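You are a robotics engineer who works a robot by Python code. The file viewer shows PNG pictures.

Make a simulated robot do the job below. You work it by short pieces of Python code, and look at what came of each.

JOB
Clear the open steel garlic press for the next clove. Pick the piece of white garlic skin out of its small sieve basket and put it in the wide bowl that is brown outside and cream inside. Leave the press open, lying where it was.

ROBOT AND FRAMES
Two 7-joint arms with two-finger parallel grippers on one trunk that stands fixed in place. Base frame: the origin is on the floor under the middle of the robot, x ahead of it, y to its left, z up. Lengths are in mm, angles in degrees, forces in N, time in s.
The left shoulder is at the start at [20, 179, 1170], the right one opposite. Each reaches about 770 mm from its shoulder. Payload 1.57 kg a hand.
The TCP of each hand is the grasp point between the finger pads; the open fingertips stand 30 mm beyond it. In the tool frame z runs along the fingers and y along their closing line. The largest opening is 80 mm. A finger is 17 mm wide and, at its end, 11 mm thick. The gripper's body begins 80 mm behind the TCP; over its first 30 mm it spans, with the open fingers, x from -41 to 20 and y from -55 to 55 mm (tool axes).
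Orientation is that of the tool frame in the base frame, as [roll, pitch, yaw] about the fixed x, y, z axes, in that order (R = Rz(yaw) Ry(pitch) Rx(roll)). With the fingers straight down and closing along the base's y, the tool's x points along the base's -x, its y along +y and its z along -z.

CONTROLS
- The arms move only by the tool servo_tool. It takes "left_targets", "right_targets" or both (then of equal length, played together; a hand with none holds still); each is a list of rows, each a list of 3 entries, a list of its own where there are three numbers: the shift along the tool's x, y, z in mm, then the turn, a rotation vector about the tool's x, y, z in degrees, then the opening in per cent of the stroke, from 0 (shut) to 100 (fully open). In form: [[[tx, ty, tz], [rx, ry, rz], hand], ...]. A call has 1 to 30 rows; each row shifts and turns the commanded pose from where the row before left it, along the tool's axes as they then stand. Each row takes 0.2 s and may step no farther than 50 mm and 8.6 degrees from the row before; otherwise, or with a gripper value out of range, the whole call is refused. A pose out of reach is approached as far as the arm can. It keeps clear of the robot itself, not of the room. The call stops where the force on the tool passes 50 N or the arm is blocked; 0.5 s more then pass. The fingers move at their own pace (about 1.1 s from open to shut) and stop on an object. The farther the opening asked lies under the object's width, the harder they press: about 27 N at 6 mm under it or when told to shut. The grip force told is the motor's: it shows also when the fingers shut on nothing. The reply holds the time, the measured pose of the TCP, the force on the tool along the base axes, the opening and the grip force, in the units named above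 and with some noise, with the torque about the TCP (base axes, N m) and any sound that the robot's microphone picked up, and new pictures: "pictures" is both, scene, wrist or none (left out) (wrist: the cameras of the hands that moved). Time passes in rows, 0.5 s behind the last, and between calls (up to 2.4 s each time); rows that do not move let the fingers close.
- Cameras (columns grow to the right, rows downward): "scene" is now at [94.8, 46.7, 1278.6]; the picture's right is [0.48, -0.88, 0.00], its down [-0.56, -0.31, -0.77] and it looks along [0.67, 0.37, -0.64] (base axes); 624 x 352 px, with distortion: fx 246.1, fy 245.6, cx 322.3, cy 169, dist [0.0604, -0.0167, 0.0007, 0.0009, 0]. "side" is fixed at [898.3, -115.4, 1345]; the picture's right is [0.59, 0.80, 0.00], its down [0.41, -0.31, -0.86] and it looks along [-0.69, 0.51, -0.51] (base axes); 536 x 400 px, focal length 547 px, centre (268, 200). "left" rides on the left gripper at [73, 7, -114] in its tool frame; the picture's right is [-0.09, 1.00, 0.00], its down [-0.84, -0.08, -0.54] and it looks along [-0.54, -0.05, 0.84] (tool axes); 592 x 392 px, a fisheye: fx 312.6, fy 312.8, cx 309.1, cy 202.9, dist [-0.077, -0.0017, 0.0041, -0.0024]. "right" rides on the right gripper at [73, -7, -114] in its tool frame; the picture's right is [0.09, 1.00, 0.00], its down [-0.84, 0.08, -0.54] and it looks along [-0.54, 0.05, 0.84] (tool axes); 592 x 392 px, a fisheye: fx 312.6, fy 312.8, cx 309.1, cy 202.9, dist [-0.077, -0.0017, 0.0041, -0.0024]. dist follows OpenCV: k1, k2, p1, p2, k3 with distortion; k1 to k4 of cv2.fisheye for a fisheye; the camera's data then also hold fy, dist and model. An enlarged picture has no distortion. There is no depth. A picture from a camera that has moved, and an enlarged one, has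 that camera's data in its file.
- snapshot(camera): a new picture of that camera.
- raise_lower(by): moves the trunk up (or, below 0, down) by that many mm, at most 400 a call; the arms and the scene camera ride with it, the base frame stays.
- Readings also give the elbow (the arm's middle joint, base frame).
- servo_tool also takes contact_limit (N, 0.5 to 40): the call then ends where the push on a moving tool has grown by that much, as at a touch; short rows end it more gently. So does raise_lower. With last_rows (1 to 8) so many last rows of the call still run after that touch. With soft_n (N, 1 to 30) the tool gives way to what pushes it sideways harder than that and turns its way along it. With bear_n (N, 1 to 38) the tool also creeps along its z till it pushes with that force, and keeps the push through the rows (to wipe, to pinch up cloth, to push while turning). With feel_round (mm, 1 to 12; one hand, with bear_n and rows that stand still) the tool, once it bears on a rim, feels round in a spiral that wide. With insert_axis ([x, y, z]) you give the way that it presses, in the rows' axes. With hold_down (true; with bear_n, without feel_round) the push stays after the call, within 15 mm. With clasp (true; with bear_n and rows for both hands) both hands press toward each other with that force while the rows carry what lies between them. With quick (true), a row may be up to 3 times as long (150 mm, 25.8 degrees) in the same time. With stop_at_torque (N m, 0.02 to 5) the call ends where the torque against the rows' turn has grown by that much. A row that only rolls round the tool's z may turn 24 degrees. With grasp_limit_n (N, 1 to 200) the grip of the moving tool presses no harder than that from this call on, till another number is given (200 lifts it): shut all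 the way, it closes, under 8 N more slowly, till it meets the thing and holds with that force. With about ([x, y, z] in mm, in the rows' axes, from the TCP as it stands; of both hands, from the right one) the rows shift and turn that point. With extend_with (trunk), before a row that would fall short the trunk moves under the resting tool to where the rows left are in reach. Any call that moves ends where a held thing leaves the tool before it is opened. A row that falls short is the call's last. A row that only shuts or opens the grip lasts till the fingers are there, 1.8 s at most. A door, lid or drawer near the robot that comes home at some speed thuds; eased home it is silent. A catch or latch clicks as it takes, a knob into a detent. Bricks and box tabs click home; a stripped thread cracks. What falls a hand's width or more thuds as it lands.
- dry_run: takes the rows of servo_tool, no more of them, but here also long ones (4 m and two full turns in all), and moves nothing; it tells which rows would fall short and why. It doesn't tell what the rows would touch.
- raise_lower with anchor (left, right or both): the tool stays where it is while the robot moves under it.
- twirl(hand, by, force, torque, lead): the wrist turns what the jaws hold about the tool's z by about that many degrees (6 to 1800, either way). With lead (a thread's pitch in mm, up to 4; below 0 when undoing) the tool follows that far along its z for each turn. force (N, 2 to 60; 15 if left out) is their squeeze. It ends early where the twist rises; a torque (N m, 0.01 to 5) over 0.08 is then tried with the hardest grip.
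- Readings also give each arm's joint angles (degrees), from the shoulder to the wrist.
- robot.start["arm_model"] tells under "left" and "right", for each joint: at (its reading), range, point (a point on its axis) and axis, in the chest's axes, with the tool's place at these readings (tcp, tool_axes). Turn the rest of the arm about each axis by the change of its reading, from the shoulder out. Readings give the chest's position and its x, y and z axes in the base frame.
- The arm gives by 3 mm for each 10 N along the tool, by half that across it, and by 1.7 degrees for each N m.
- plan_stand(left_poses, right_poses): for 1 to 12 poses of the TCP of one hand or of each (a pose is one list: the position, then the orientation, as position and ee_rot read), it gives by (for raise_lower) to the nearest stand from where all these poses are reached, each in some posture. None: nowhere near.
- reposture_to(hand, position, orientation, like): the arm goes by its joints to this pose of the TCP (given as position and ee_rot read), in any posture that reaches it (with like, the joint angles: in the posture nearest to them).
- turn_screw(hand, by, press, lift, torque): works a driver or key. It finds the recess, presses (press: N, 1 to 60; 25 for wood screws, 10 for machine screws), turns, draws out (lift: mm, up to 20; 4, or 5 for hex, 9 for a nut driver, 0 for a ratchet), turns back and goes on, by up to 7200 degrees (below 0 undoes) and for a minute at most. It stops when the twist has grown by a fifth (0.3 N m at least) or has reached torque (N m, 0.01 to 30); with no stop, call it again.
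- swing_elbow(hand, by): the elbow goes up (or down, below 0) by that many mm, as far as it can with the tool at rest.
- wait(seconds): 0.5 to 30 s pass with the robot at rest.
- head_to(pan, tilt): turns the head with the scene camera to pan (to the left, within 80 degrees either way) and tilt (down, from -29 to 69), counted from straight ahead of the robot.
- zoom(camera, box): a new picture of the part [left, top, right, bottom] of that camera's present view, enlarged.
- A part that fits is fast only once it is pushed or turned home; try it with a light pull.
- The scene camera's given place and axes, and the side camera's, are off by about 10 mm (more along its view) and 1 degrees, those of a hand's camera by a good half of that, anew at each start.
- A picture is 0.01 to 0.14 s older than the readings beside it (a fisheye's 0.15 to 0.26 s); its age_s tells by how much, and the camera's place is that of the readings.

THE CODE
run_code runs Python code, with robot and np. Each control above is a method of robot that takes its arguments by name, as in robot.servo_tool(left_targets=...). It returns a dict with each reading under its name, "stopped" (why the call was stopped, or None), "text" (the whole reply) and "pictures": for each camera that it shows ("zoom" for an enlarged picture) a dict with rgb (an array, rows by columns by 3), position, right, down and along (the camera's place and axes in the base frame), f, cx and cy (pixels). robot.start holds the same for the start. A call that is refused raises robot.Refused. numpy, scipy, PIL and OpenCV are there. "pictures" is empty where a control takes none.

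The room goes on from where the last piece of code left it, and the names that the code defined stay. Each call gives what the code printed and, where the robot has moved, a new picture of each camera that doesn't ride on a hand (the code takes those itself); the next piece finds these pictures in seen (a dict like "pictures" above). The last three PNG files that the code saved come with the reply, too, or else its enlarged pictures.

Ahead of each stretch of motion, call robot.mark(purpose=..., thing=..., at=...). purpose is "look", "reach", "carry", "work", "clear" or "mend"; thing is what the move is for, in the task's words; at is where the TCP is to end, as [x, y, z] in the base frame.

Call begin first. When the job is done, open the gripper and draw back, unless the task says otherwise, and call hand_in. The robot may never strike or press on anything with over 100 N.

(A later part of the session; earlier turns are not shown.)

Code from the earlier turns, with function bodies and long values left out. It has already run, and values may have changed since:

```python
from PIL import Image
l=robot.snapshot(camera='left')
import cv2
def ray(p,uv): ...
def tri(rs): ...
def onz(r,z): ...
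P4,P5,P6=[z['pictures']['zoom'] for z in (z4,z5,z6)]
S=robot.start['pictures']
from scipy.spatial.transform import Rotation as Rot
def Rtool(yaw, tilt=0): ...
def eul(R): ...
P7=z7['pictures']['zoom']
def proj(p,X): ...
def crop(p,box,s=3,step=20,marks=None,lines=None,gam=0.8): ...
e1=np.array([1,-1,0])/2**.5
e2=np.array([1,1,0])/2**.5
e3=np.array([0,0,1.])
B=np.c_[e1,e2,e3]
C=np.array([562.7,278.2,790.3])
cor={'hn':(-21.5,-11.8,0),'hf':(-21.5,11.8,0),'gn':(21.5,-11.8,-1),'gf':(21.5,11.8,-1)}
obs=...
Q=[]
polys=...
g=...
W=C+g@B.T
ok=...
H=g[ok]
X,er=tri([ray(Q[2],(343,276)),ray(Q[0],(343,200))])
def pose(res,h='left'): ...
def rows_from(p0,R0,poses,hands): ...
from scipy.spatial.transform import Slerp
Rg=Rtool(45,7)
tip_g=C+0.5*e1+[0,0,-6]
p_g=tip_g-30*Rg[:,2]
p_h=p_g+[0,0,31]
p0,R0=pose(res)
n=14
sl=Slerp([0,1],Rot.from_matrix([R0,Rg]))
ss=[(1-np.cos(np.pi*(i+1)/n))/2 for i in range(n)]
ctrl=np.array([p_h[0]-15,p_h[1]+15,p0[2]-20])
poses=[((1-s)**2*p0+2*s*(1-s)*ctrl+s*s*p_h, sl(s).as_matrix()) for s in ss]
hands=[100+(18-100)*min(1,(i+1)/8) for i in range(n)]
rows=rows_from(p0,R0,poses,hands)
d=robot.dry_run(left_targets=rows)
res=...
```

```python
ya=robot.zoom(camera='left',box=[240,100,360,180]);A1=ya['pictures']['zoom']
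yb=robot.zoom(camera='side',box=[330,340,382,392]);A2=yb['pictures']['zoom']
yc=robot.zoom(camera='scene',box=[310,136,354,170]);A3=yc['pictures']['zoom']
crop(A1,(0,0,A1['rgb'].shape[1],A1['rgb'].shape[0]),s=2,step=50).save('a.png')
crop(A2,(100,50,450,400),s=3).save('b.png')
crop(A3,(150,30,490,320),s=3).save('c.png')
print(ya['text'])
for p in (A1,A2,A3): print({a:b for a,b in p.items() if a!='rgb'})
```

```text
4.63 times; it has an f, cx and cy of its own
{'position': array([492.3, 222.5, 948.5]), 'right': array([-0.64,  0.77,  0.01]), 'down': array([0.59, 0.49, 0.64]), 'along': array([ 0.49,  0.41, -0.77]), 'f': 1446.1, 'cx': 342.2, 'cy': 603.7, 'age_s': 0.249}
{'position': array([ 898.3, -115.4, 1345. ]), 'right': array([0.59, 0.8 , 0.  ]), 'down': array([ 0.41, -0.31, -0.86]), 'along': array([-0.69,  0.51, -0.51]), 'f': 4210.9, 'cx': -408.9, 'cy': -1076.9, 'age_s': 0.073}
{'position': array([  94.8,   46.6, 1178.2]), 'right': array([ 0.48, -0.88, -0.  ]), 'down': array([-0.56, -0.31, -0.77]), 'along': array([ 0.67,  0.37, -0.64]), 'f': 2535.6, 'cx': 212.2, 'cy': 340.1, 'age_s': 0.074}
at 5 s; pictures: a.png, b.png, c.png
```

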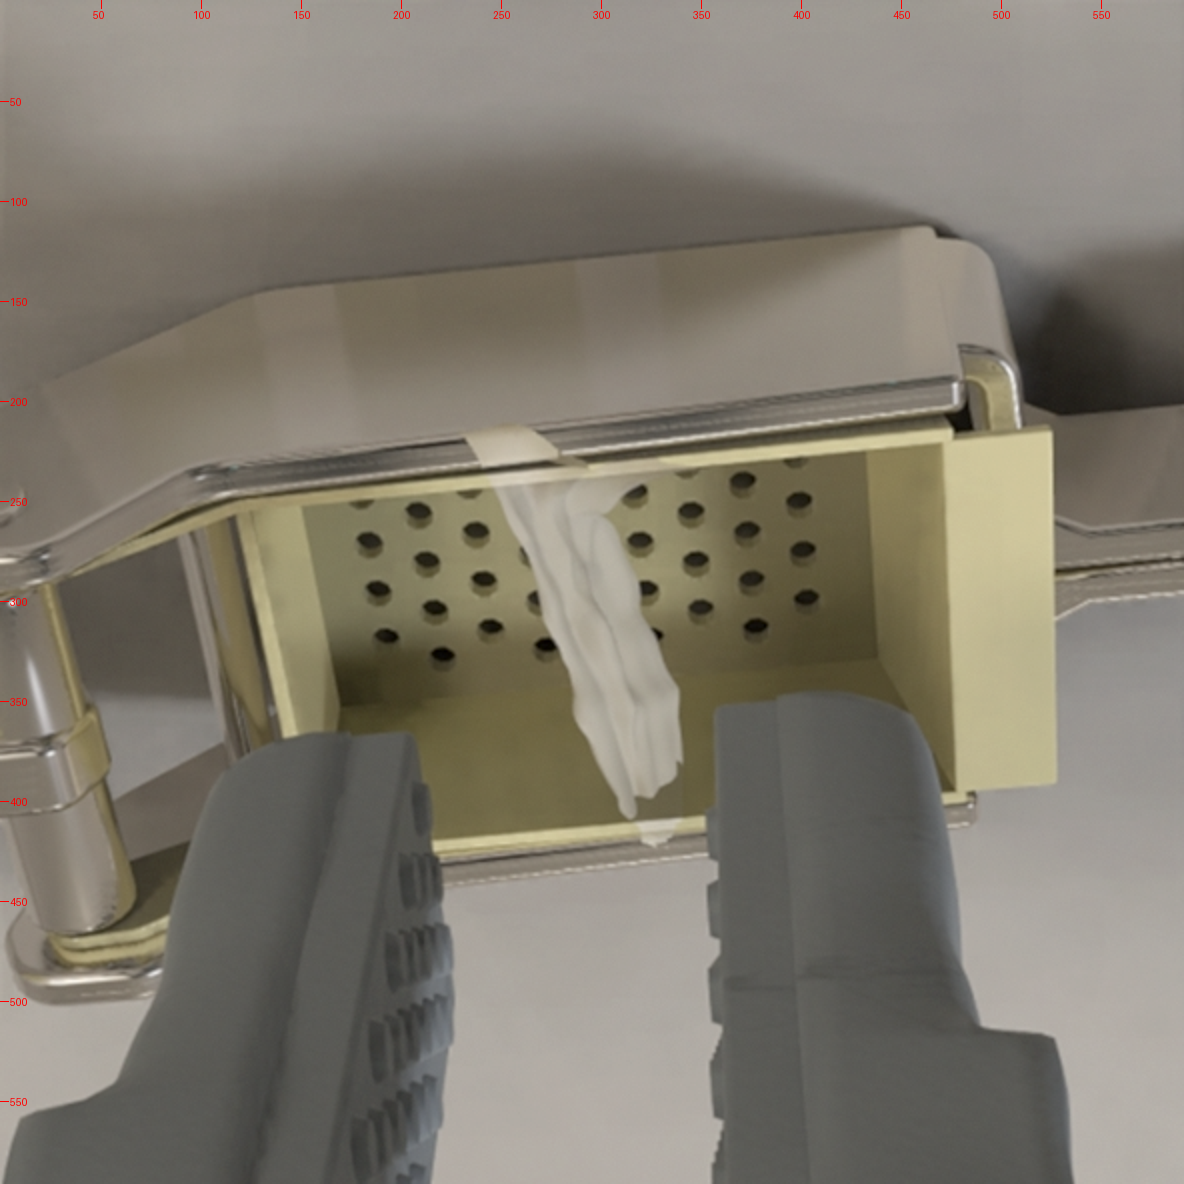

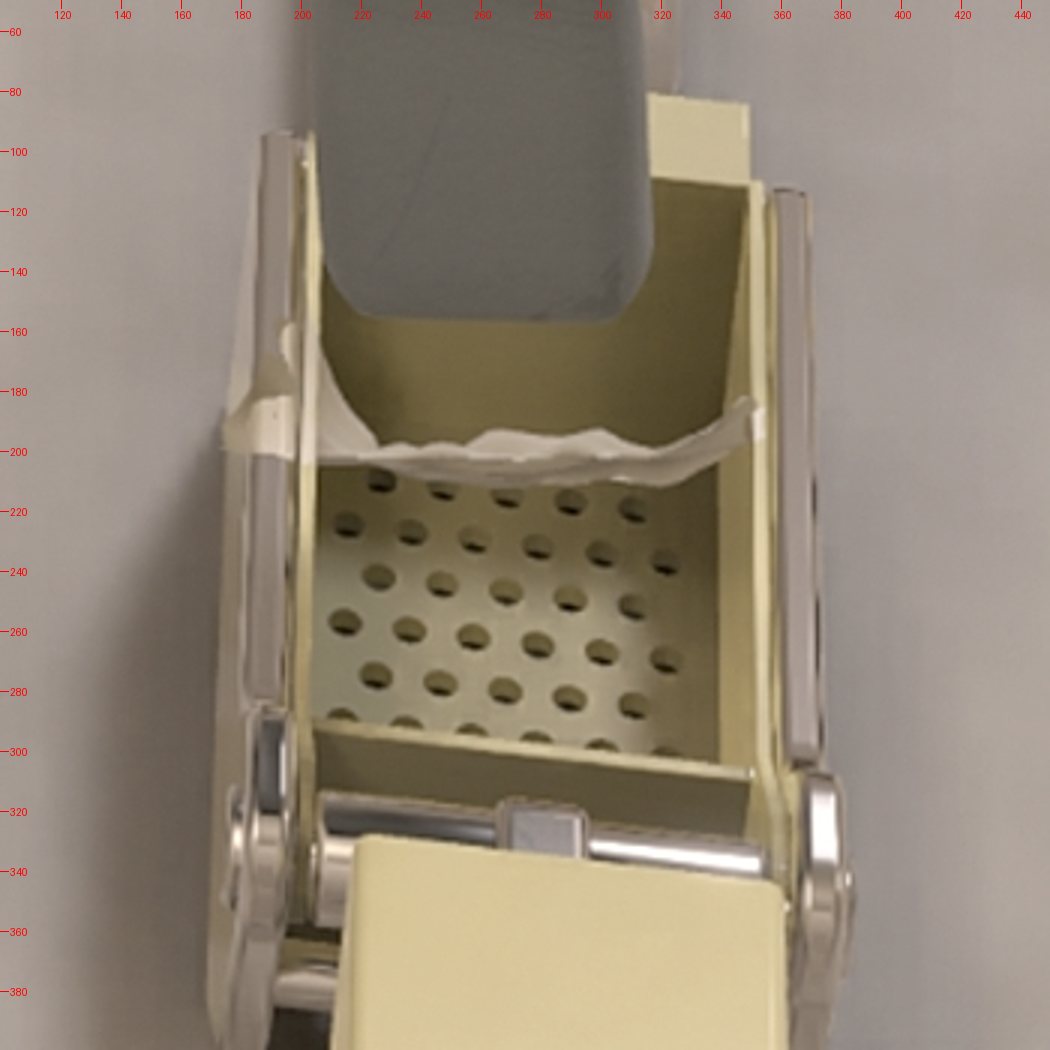

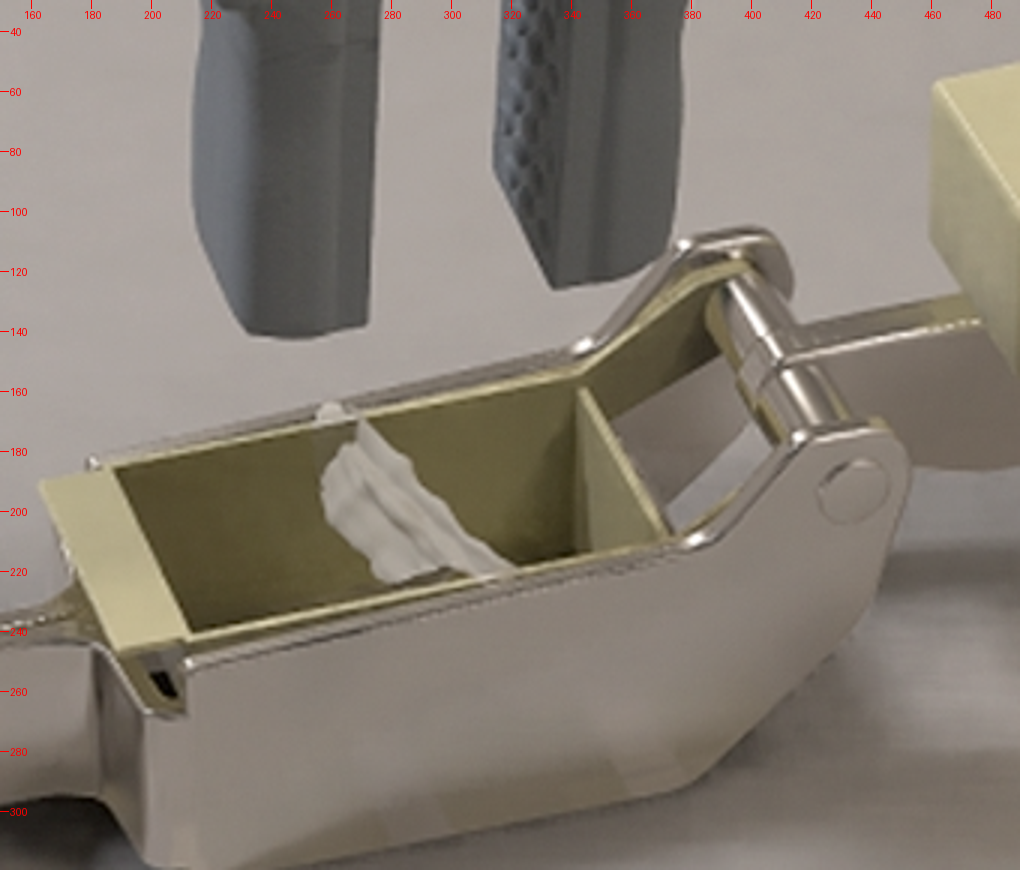

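```python
from scipy.optimize import least_squares
obs2=[(A1,{'hn':(471,221),'hf':(477,395),'fl':(438,328),'a':(358,353),'b':(206,366)}),
      (A3,{'hf':(188,186),'hn':(213,240),'gf':(342,159),'a':(272,138),'b':(334,126)}),
      (A2,{'hf':(349,111),'gn':(204,290),'gf':(349,305)})]+obs
obs2[5][1]['fl']=(343,276)
def model(x):
    L,Wd,dg,yaw=x[:4]
    Bb=Rot.from_euler('z',yaw,degrees=True).as_matrix()@B
    m={'hn':(-L,-Wd,0),'hf':(-L,Wd,0),'gn':(L,-Wd,dg),'gf':(L,Wd,dg),'fl':x[4:7],'a':x[7:10],'b':x[10:13]}
    return {k:C+Bb@np.array(v) for k,v in m.items()}
def adj(p,y):
    q=dict(p);Rr=Rot.from_rotvec(y[3:],degrees=True).as_matrix()
    q['position']=p['position']+y[:3]
    for k in('right','down','along'):q[k]=Rr@p[k]
    return q
def f(x):
    m=model(x);e=[]
    for i,(p,o) in enumerate(obs2):
        y=x[13+6*i:19+6*i];q=adj(p,y)
        e+=list((proj(q,np.array([m[k] for k in o]))-np.array(list(o.values()))).ravel()/1.0)
        e+=list(y[:3]/6)+list(y[3:]/.6)
    return np.array(e)
x0=np.r_[21.5,11.8,-1,0,-17,11.8,-18,-8,-8,25,8,-8,25,np.zeros(6*len(obs2))]
so=least_squares(f,x0);x=so.x
print(x[:13],so.cost);print(x[13:].reshape(-1,6))
QA=[adj(p,x[13+6*i:19+6*i]) for i,(p,o) in enumerate(obs2)]
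pc,Rc=pose(res)
print('kin tip',B.T@(pc+30*Rc[:,2]-C))
for s_ in(1,-1): print('kin corner',B.T@(pc+Rc@[7.5,s_*8.3,30]-C))
for zz in (24,26,28):
    print(zz,[B.T@(onz(ray(QA[2],uv),C[2]+zz)-C) for uv in((220,155),(305,157),(262,156))])
for uv in ((128,256),(149,368)): print('hinge wall',B.T@(onz(ray(QA[0],uv),C[2]+x[2])-C))
for uv in ((220,420),(350,409),(150,252),(300,238)): print('side wall',B.T@(onz(ray(QA[0],uv),C[2])-C))
```

```text
[ 21.22  12.09  -0.33   0.01 -17.19  11.88 -17.81  -6.89 -12.49  28.99
   8.99 -13.01  29.8 ] 11.844132426303348
[[ 0.01 -0.46  3.28  0.48  0.18 -0.05]
 [-1.08  0.24  2.09 -0.41 -0.05 -0.39]
 [-0.48  2.94  2.93 -0.42  0.04 -0.19]
 [-1.39  0.19 -1.95 -0.04  0.14 -0.28]
 [ 1.97 -3.19  0.86  0.02  0.28 -0.17]
 [ 1.54  1.52 -0.55  0.19 -0.1   0.44]
 [ 2.73 -1.62  3.45 -0.3  -0.46  0.32]]
kin tip [-1.75 -0.87 25.42]
kin corner [-10.02  -8.34  24.48]
kin corner [ 6.58 -8.29 24.54]
24 [array([ 14.23, -11.16,  24.  ]), array([12.71,  2.71, 24.  ]), array([13.48, -4.3 , 24.  ])]
26 [array([ 16.1 , -11.26,  26.  ]), array([14.58,  2.55, 26.  ]), array([15.35, -4.44, 26.  ])]
28 [array([ 17.97, -11.37,  28.  ]), array([16.46,  2.39, 28.  ]), array([17.22, -4.57, 28.  ])]
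hinge wall [ 20.42 -11.58  -0.33]
hinge wall [20.64  4.06 -0.33]
side wall [12.69 12.56  0.  ]
side wall [-4.47 12.6   0.  ]
side wall [ 17.62 -11.99   0.  ]
side wall [ -0.6  -12.02   0.  ]
at 5 s; pictures: none, as the robot has not moved
```

```python
rel=np.array([1.05,-4.7,30.3])
Ck=pc+30*Rc[:,2]-B@rel
print(Ck)
dl=B@(np.array([0.1,0,7.])-rel)
robot.mark(purpose='reach',thing='piece of white garlic skin',at=[float(v) for v in pc+B@(np.array([0.1,0,-6.5])-rel)])
fr=[.25,.35,.25,.15]
rows=[[list(map(float,Rg.T@dl*k)),[0,0,0],18] for k in fr]
res=robot.servo_tool(left_targets=rows)
print(res['stopped'],res['left_position'],res['left_ee_rot'],res['left_force'],res['left_gripper_width'],pc+dl)
def views():
    global A1,A2,A3
    A1=robot.zoom(camera='left',box=[240,110,360,190])['pictures']['zoom']
    A2=robot.zoom(camera='side',box=[330,340,382,392])['pictures']['zoom']
    A3=robot.zoom(camera='scene',box=[310,136,354,170])['pictures']['zoom']
    crop(A1,(0,0,A1['rgb'].shape[1],A1['rgb'].shape[0]),s=2,step=50).save('a.png')
    crop(A2,(100,50,450,400),s=3).save('b.png')
    crop(A3,(150,30,490,320),s=3).save('c.png')
views()
```

```text
[563.43 282.89 785.42]
None [561.4, 280.0, 821.8] [-179.9, 7.0, -135.1] [-1.0, 0.4, -0.3] 14.6 [560.85 280.3  822.2 ]
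at 6 s; pictures: scene, side, a.png, b.png, c.png
```

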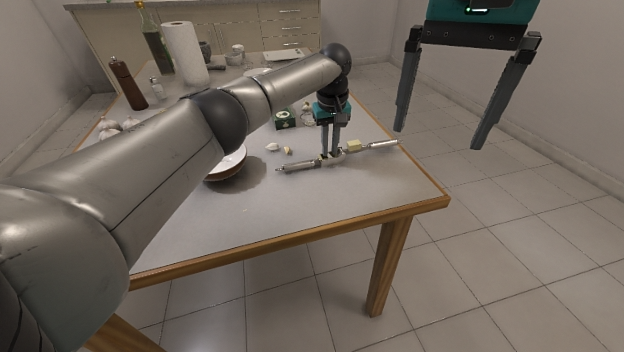

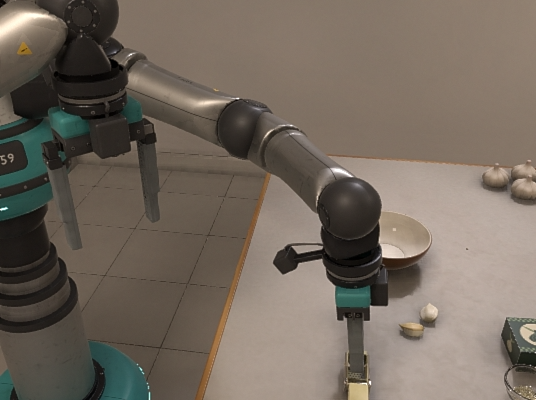

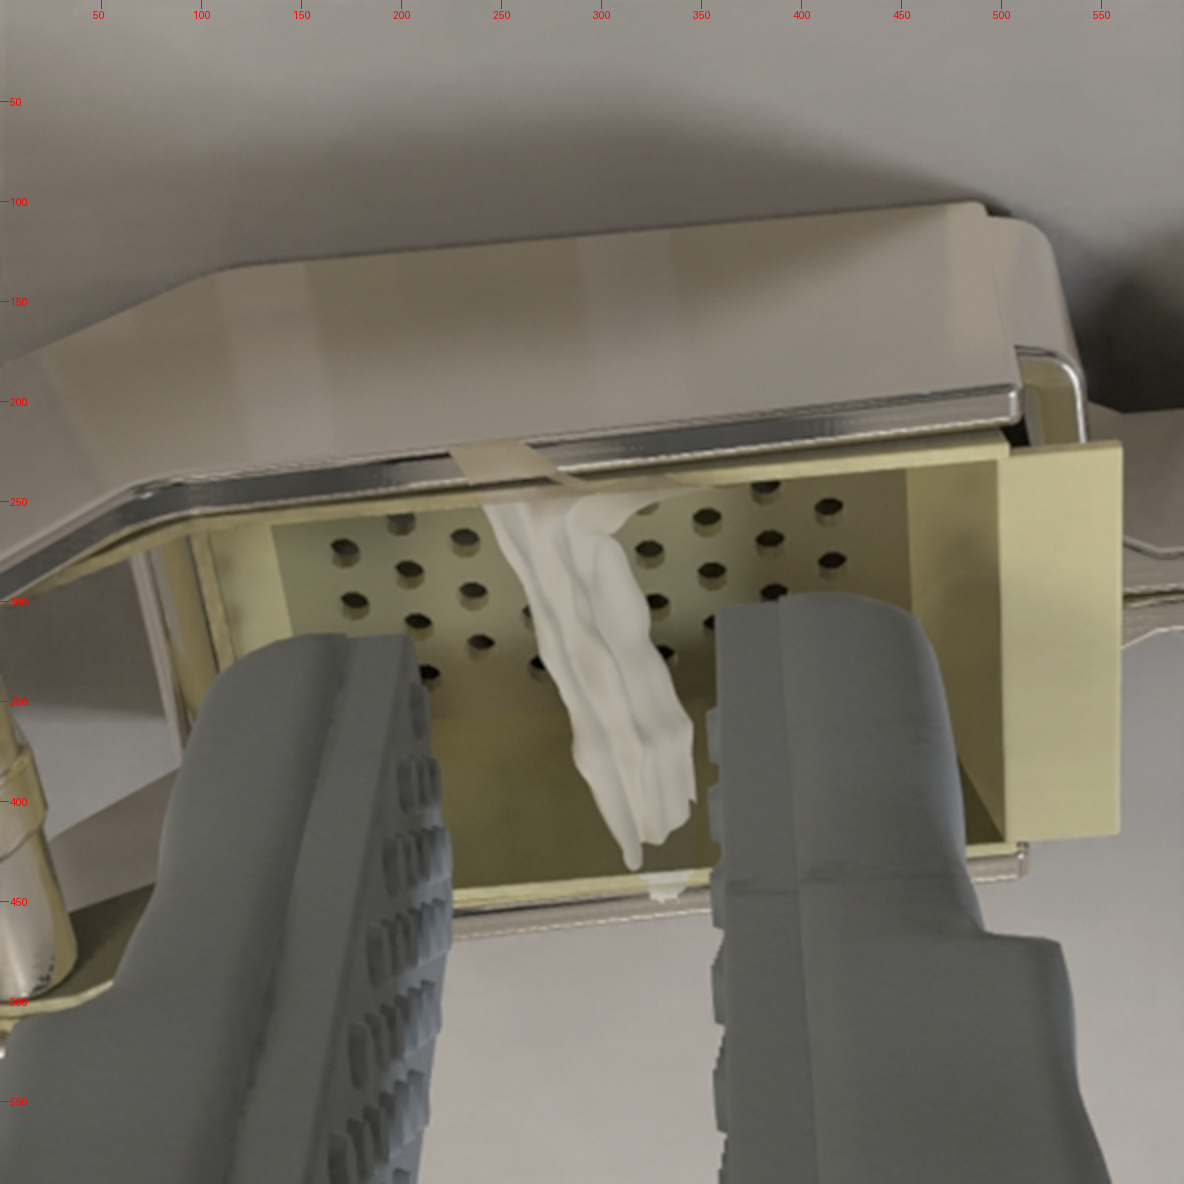

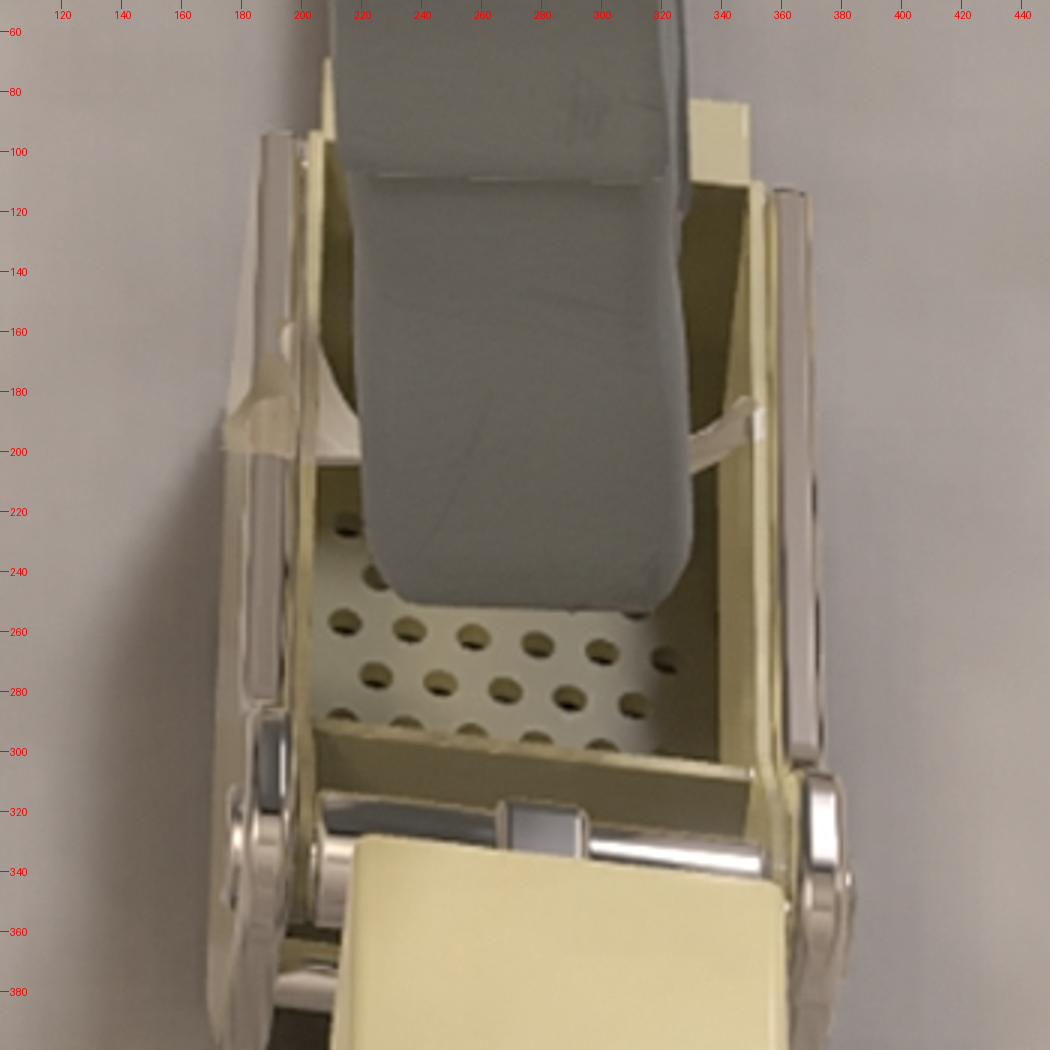

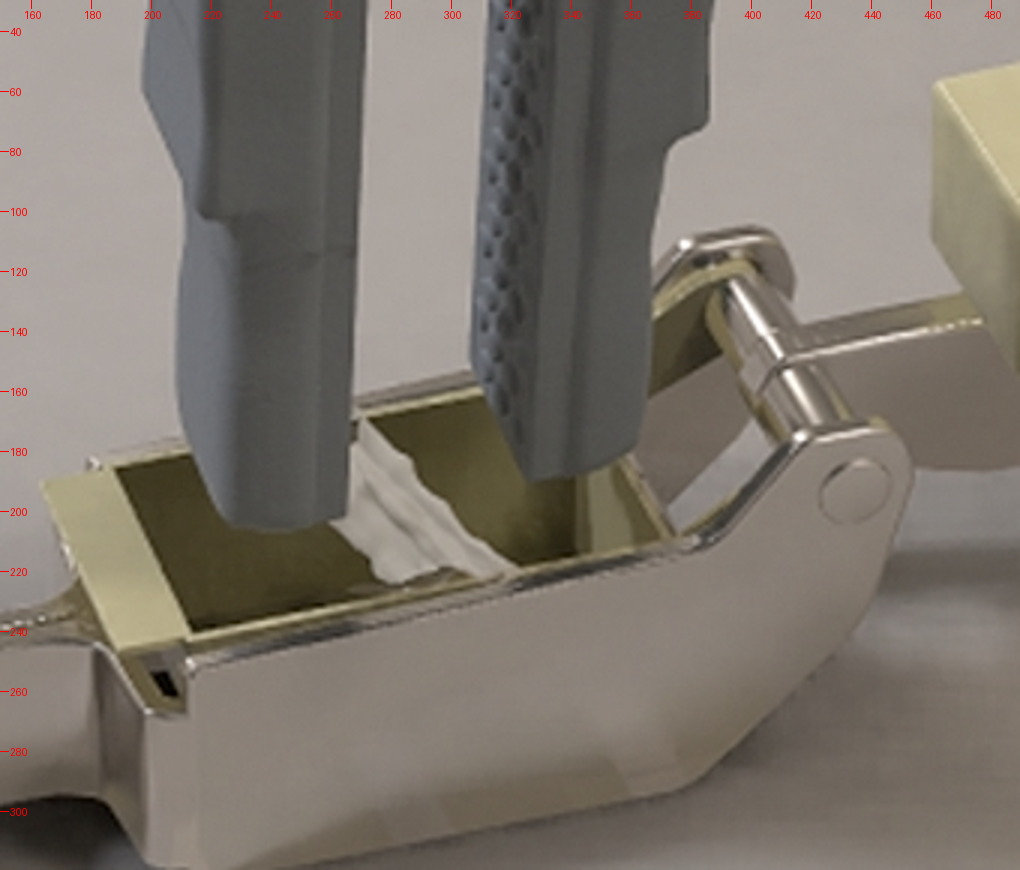

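```python
def fixcam(p,y,o):
    q=adj(p,y);m=model(x)
    d=np.array(list(o.values()))-proj(q,np.array([m[k] for k in o]));print('res',d.ravel())
    q['cx']+=d.mean(0)[0];q['cy']+=d.mean(0)[1];return q
q1=fixcam(A1,x[13:19],{'hn':(498,229),'hf':(502,421)})
q3=fixcam(A3,x[19:25],{'hf':(188,186),'hn':(213,240),'gf':(342,159)})
for u,v in (((358,303),(265,202)),((206,316),(326,189))):
    X,er=tri([ray(q1,u),ray(q3,v)]);print(B.T@(X-C),er)
for uv in ((104,266),(116,330)): print('hinge wall',B.T@(onz(ray(q1,uv),C[2]-.5)-C))
for uv in ((103,342),(466,325)): print('finger outer',B.T@(onz(ray(q1,uv),C[2]+8)-C))
for u,v in (((286,378),(286,183)),((345,362),(257,195)),((316,432),(270,169))):
    X,er=tri([ray(q1,u),ray(q3,v)]);print('skin',B.T@(X-C),er)
```

```text
res [-0.81  9.96 -2.27 11.74]
res [ 0.48  0.58 -1.26 -0.44 -0.98 -0.81]
[-6.3  -8.16  5.97] [0.3, 0.3]
[ 9.41 -9.37  7.76] [0.3, 0.3]
hinge wall [ 20.71 -11.92  -0.5 ]
hinge wall [20.95 -4.05 -0.5 ]
finger outer [20.74 -7.68  8.  ]
finger outer [-17.01  -5.78   8.  ]
skin [2.57 2.08 2.9 ] [0.2, 0.2]
skin [-4.36  3.16 -0.52] [0.7, 0.7]
skin [0.32 9.57 2.67] [0.1, 0.1]
at 6 s; pictures: none, as the robot has not moved
```

```python
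steps=[(-1.1,.2,-2.0),(-.5,.2,-2.8),(0,.2,-3),(0,.2,-3),(0,.1,-3)]
rows=[[list(map(float,Rg.T@B@np.array(s_))),[0,0,0],18] for s_ in steps]
res=robot.servo_tool(left_targets=rows,contact_limit=3)
print(res['stopped'],res['left_position'],res['left_ee_rot'],res['left_force'],res['left_gripper_width'])
pc,Rc=pose(res);print(B.T@(pc+30*Rc[:,2]-Ck))
views()
```

```text
None [563.6, 281.2, 807.7] [-179.8, 7.0, -134.9] [0.2, -0.4, 0.2] 14.6
[ 1.41  2.58 -7.5 ]
at 8 s; pictures: scene, side, a.png, b.png, c.png
```

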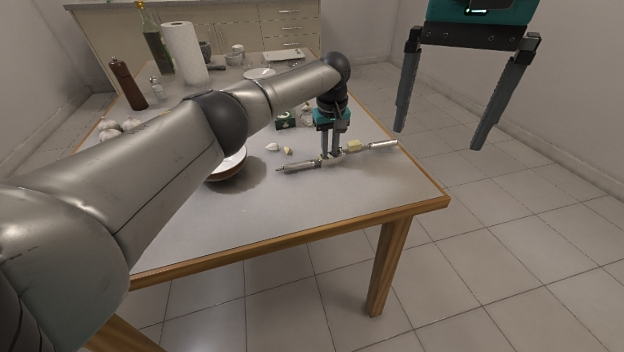

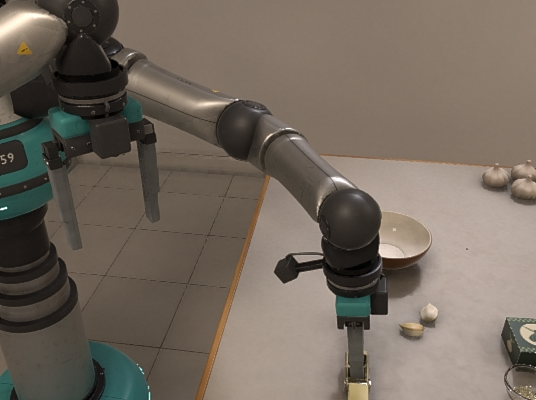

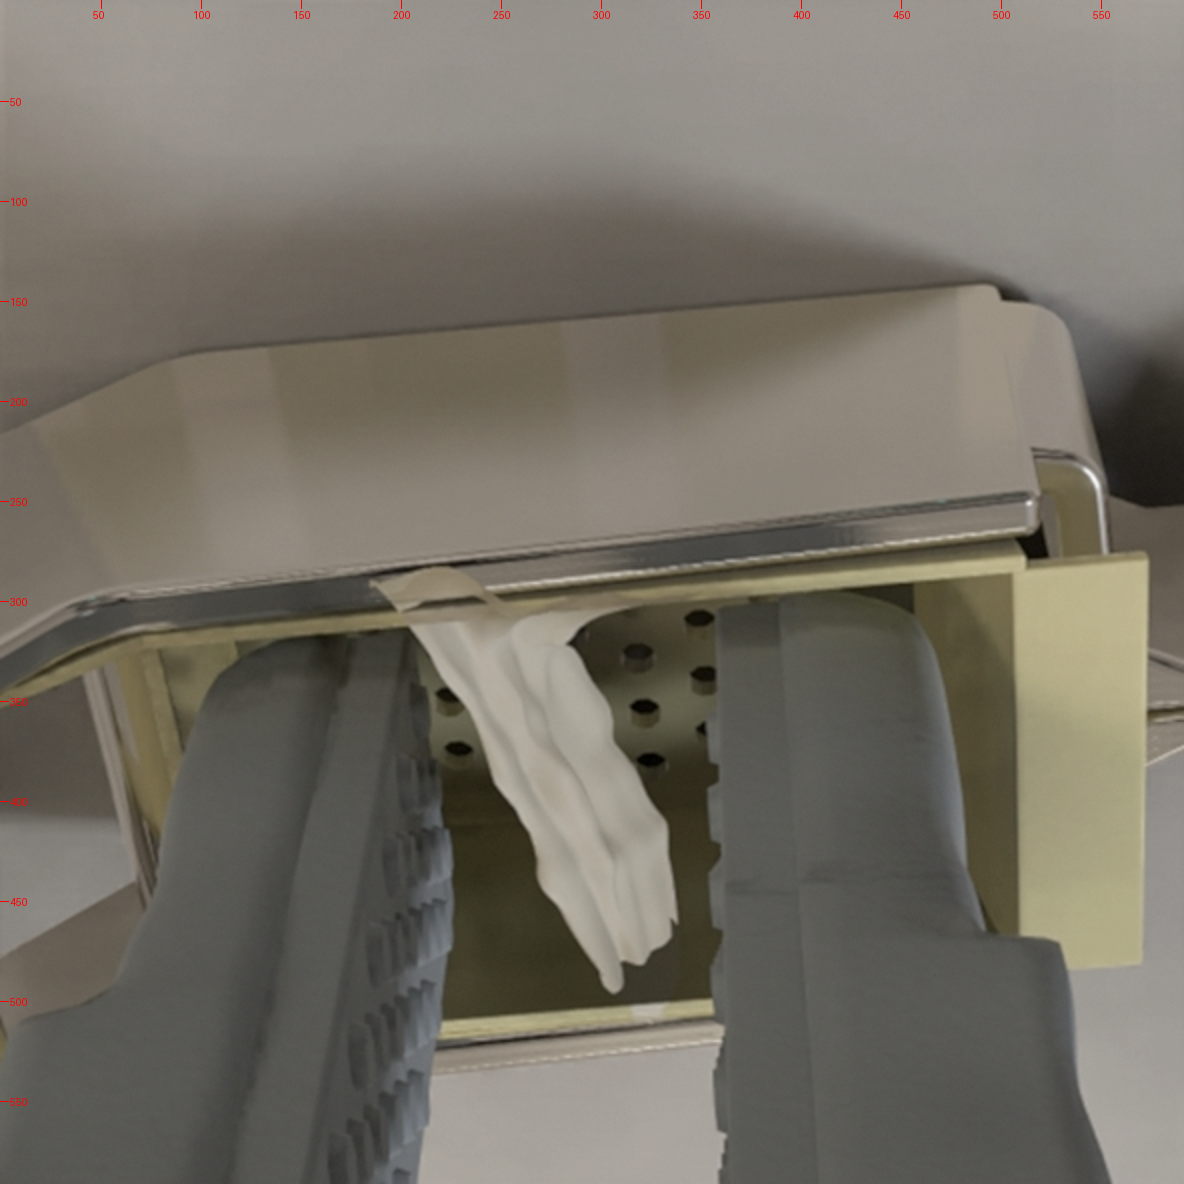

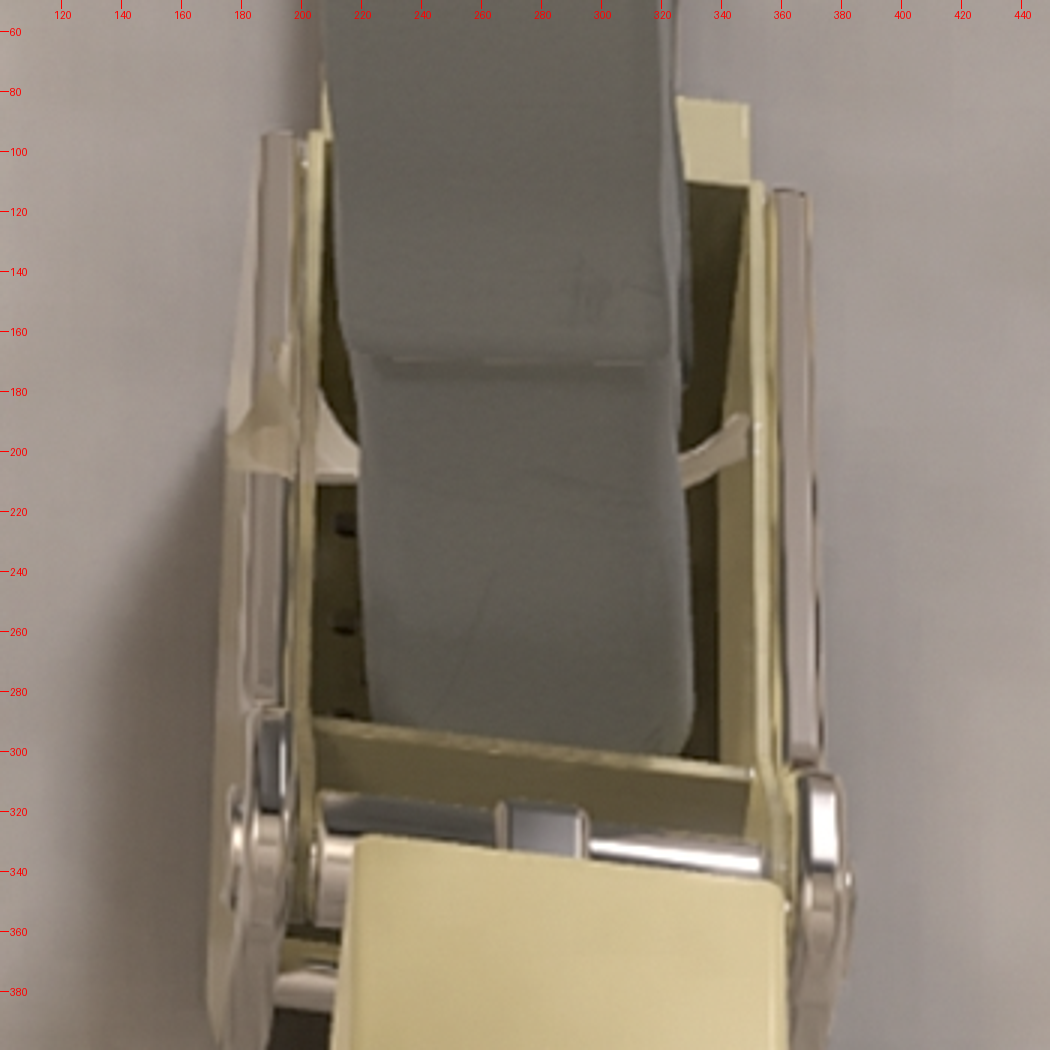

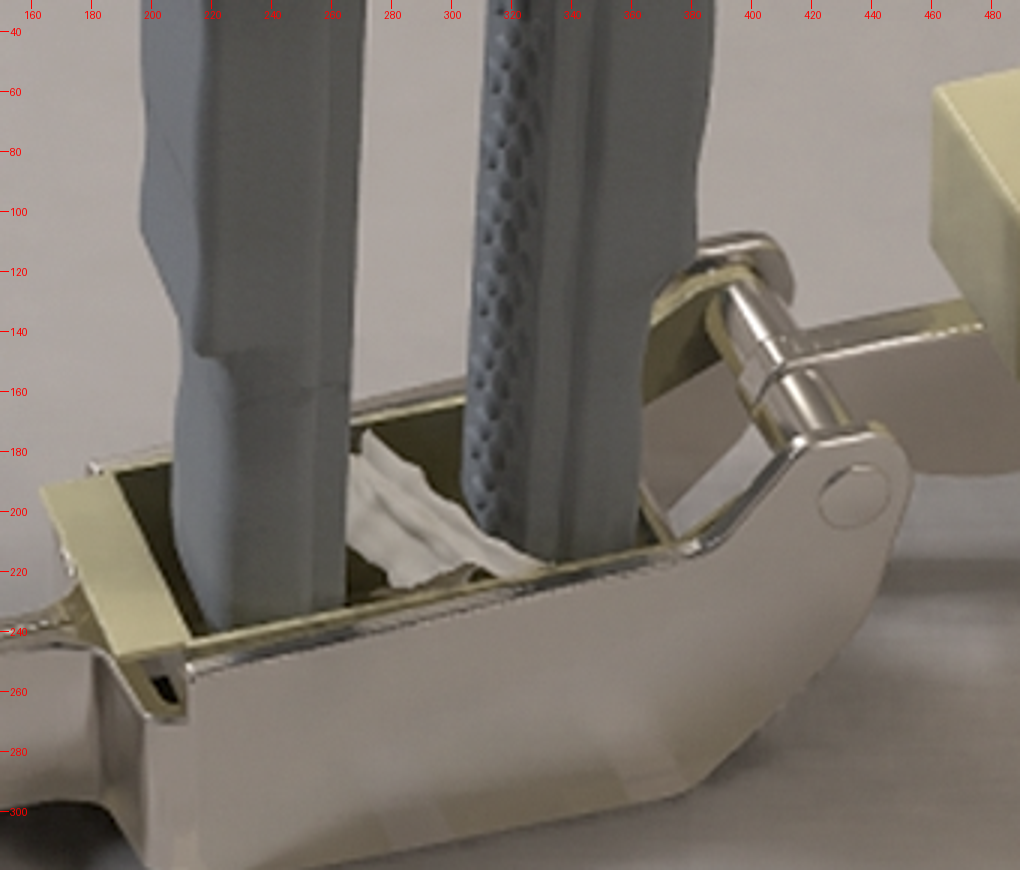

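```python
res=robot.servo_tool(left_targets=[[[0,0,0],[0,0,0],0]],grasp_limit_n=7)
print(res['stopped'],res['left_position'],res['left_ee_rot'],res['left_force'],res['left_gripper_width'],res['left_grip_force'])
views()
```

```text
None [563.6, 281.0, 807.9] [-179.8, 7.0, -134.9] [-0.1, -0.1, 0.0] 4.9 8.9
at 9 s; pictures: scene, side, a.png, b.png, c.png
```

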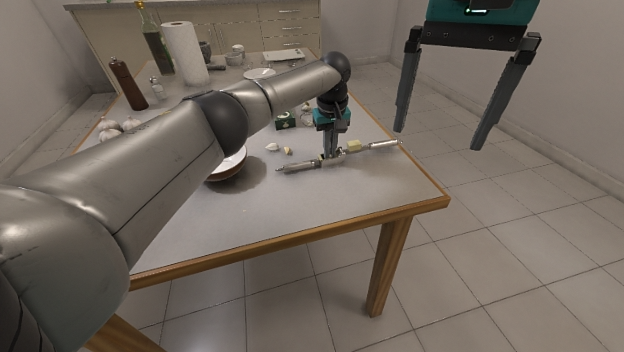

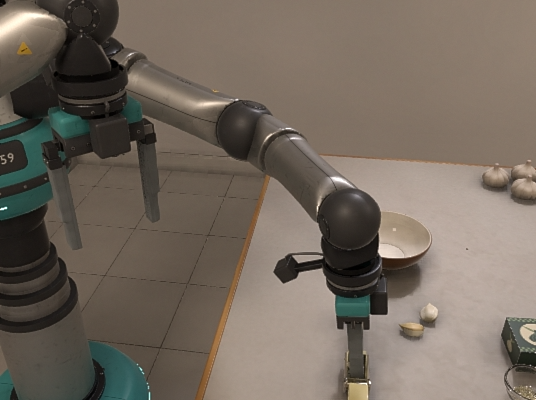

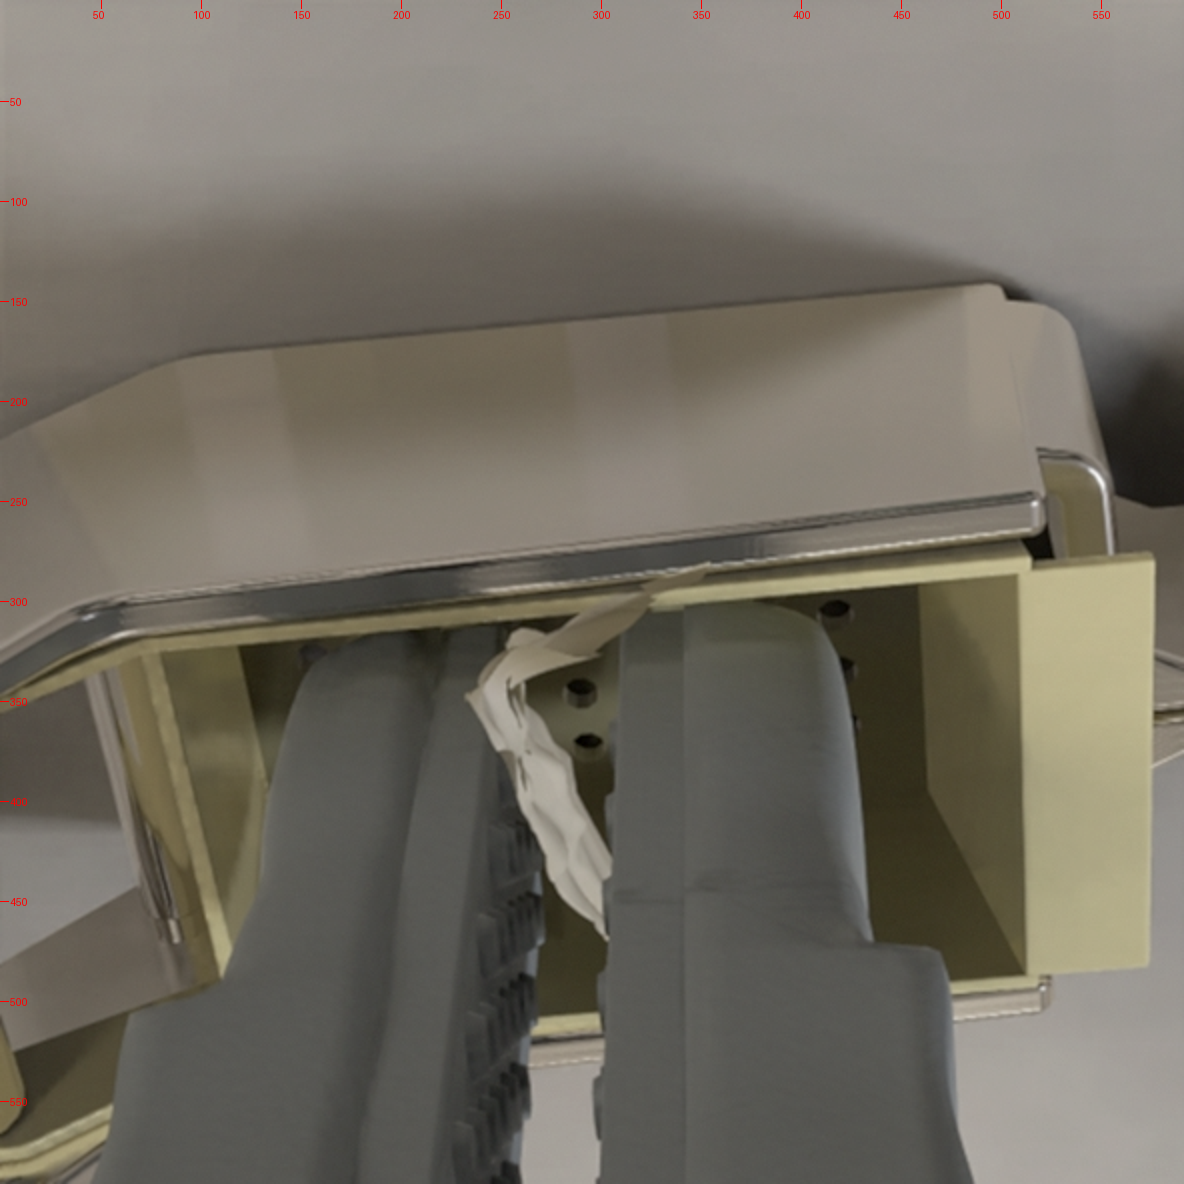

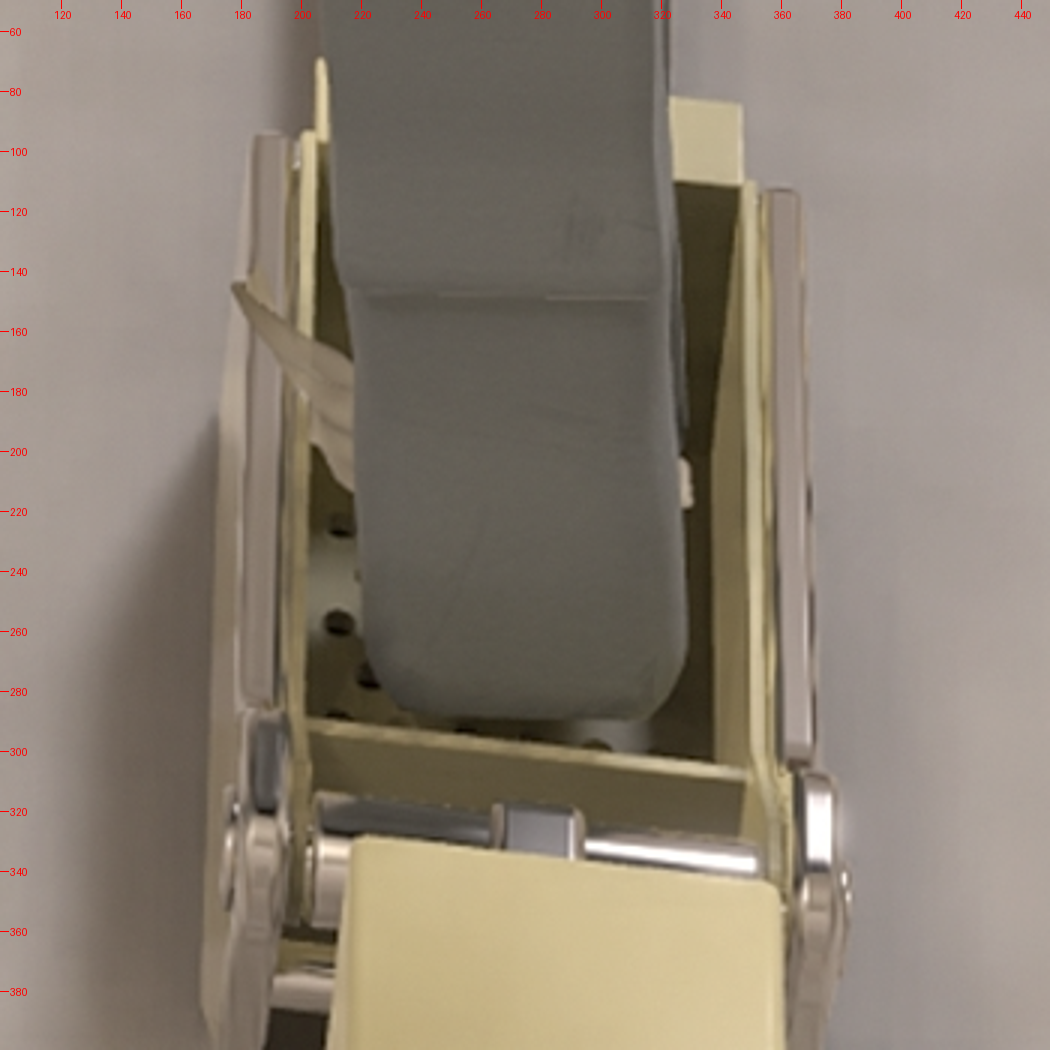

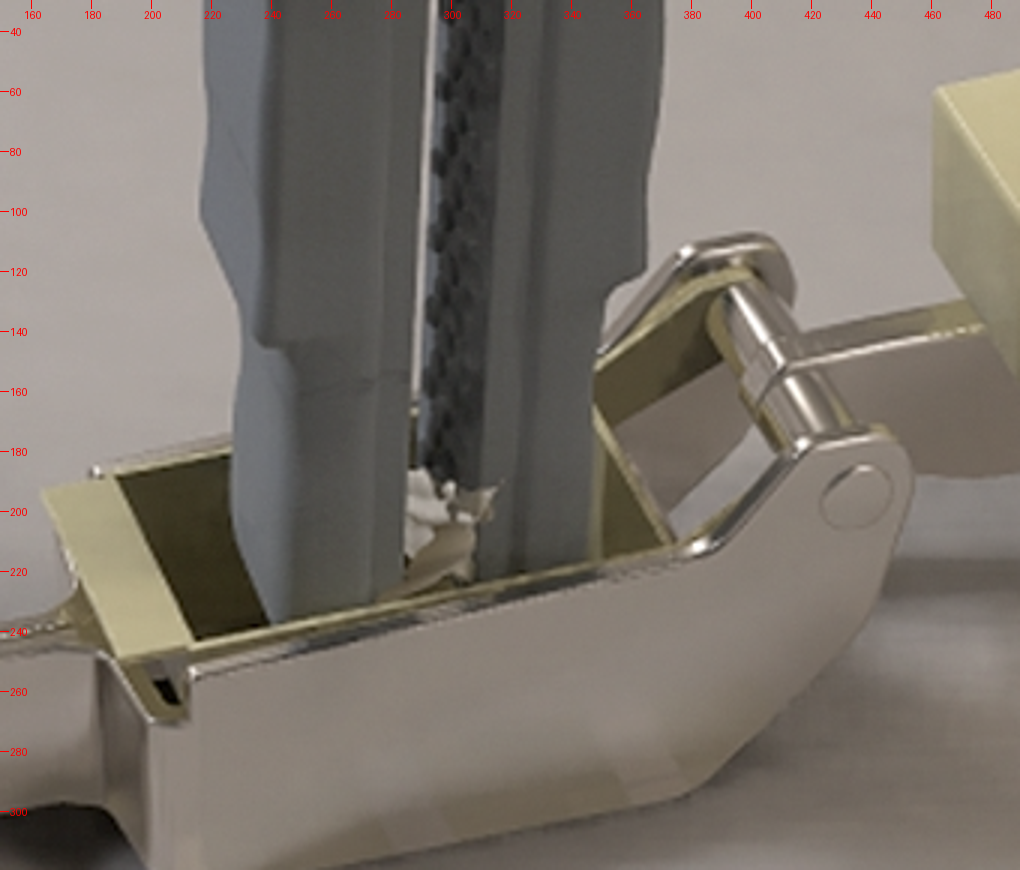

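```python
robot.mark(purpose='carry',thing='piece of white garlic skin',at=[394,515,808])
steps=[(0,0,2),(0,0,3),(0,0,4),(0,0,5),(0,0,7),(0,0,9),(-1,0,10),(-3,0,8)]
rows=[[list(map(float,Rg.T@B@np.array(s_))),[0,0,0],0] for s_ in steps]
res=robot.servo_tool(left_targets=rows,contact_limit=2.5,pictures='wrist')
print(res['stopped'],res['left_position'],res['left_ee_rot'],res['left_force'],res['left_gripper_width'],res['left_grip_force'])
A1=robot.zoom(camera='left',box=[230,80,370,200])['pictures']['zoom']
A2=robot.zoom(camera='side',box=[315,320,395,400])['pictures']['zoom']
A3=robot.zoom(camera='scene',box=[290,115,380,180])['pictures']['zoom']
```

```text
None [558.9, 285.6, 855.6] [-179.8, 6.9, -134.9] [0.0, -0.7, -0.2] 4.9 8.5
at 11 s; pictures: scene, side, 063_zoom.png, 064_zoom.png, 065_zoom.png
```

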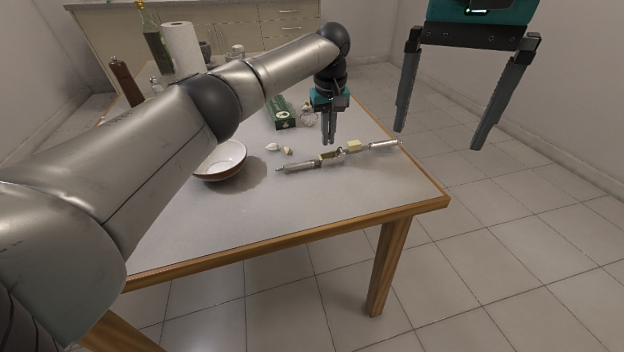

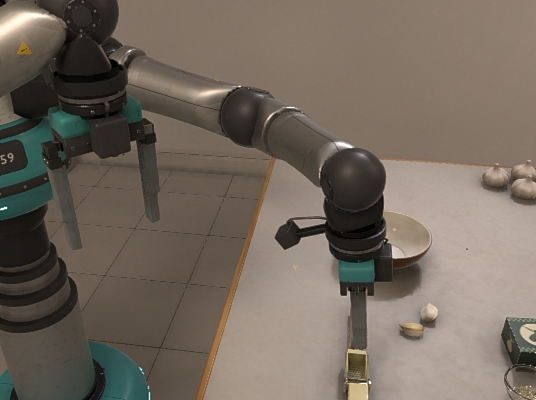

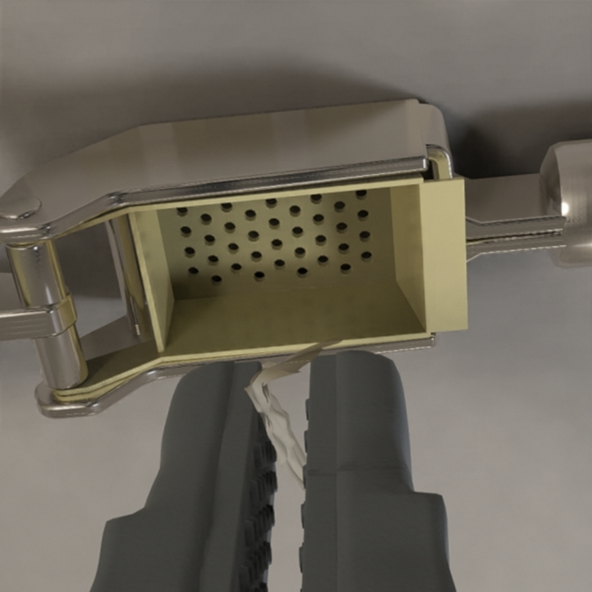

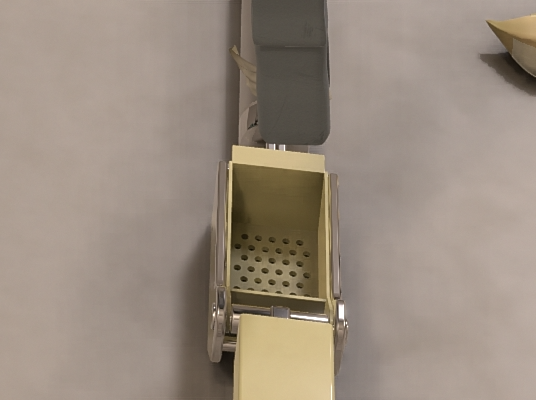

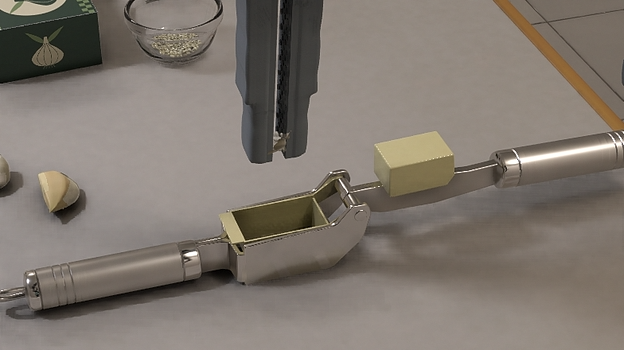

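```python
Y=x[13:].reshape(-1,6)
cs=adj(S['side'],Y[2]);cc=adj(S['scene'],Y[4]);cl=adj(l['pictures']['left'],Y[6])
ext=[(cs,(345,210,432,260)),(cc,(197.5,167.5,254.5,205.5)),(cl,(288,80,402,185))]
th=np.linspace(0,2*np.pi,180)
def fb(b):
    X=np.c_[b[0]+b[3]*np.cos(th),b[1]+b[3]*np.sin(th),b[2]+0*th];e=[]
    for q,bx in ext:
        uv=proj(q,X);e+=list(np.r_[uv.min(0),uv.max(0)]-bx)
    return e
sb=least_squares(fb,[394,513,809,65]);print(sb.x,np.array(fb(sb.x)))
off=Ck-C;print('rim',sb.x[:3]+off)
print('floor',tri([ray(cs,(384,253)),ray(cl,(345,122)),ray(cc,(230,195))])[0]+off)
print('table',tri([ray(cc,(253,236)),ray(cs,(295,267)),ray(cl,(234,84))])[0]+off)
zz=robot.zoom(camera='scene',box=[180,125,270,195])
zz=robot.zoom(camera='scene',box=[190,30,320,110])
```

```text
[399.59 510.34 813.61  73.86] [-0.16  0.59  1.    0.02 -1.72 -0.19 -0.91 -0.36 -0.09  0.05 -1.29  0.05]
rim [400.32 515.03 808.73]
floor [398.45 515.81 766.28]
table [327.67 369.38 760.7 ]
at 11 s; pictures: 067_zoom.png, 068_zoom.png
```

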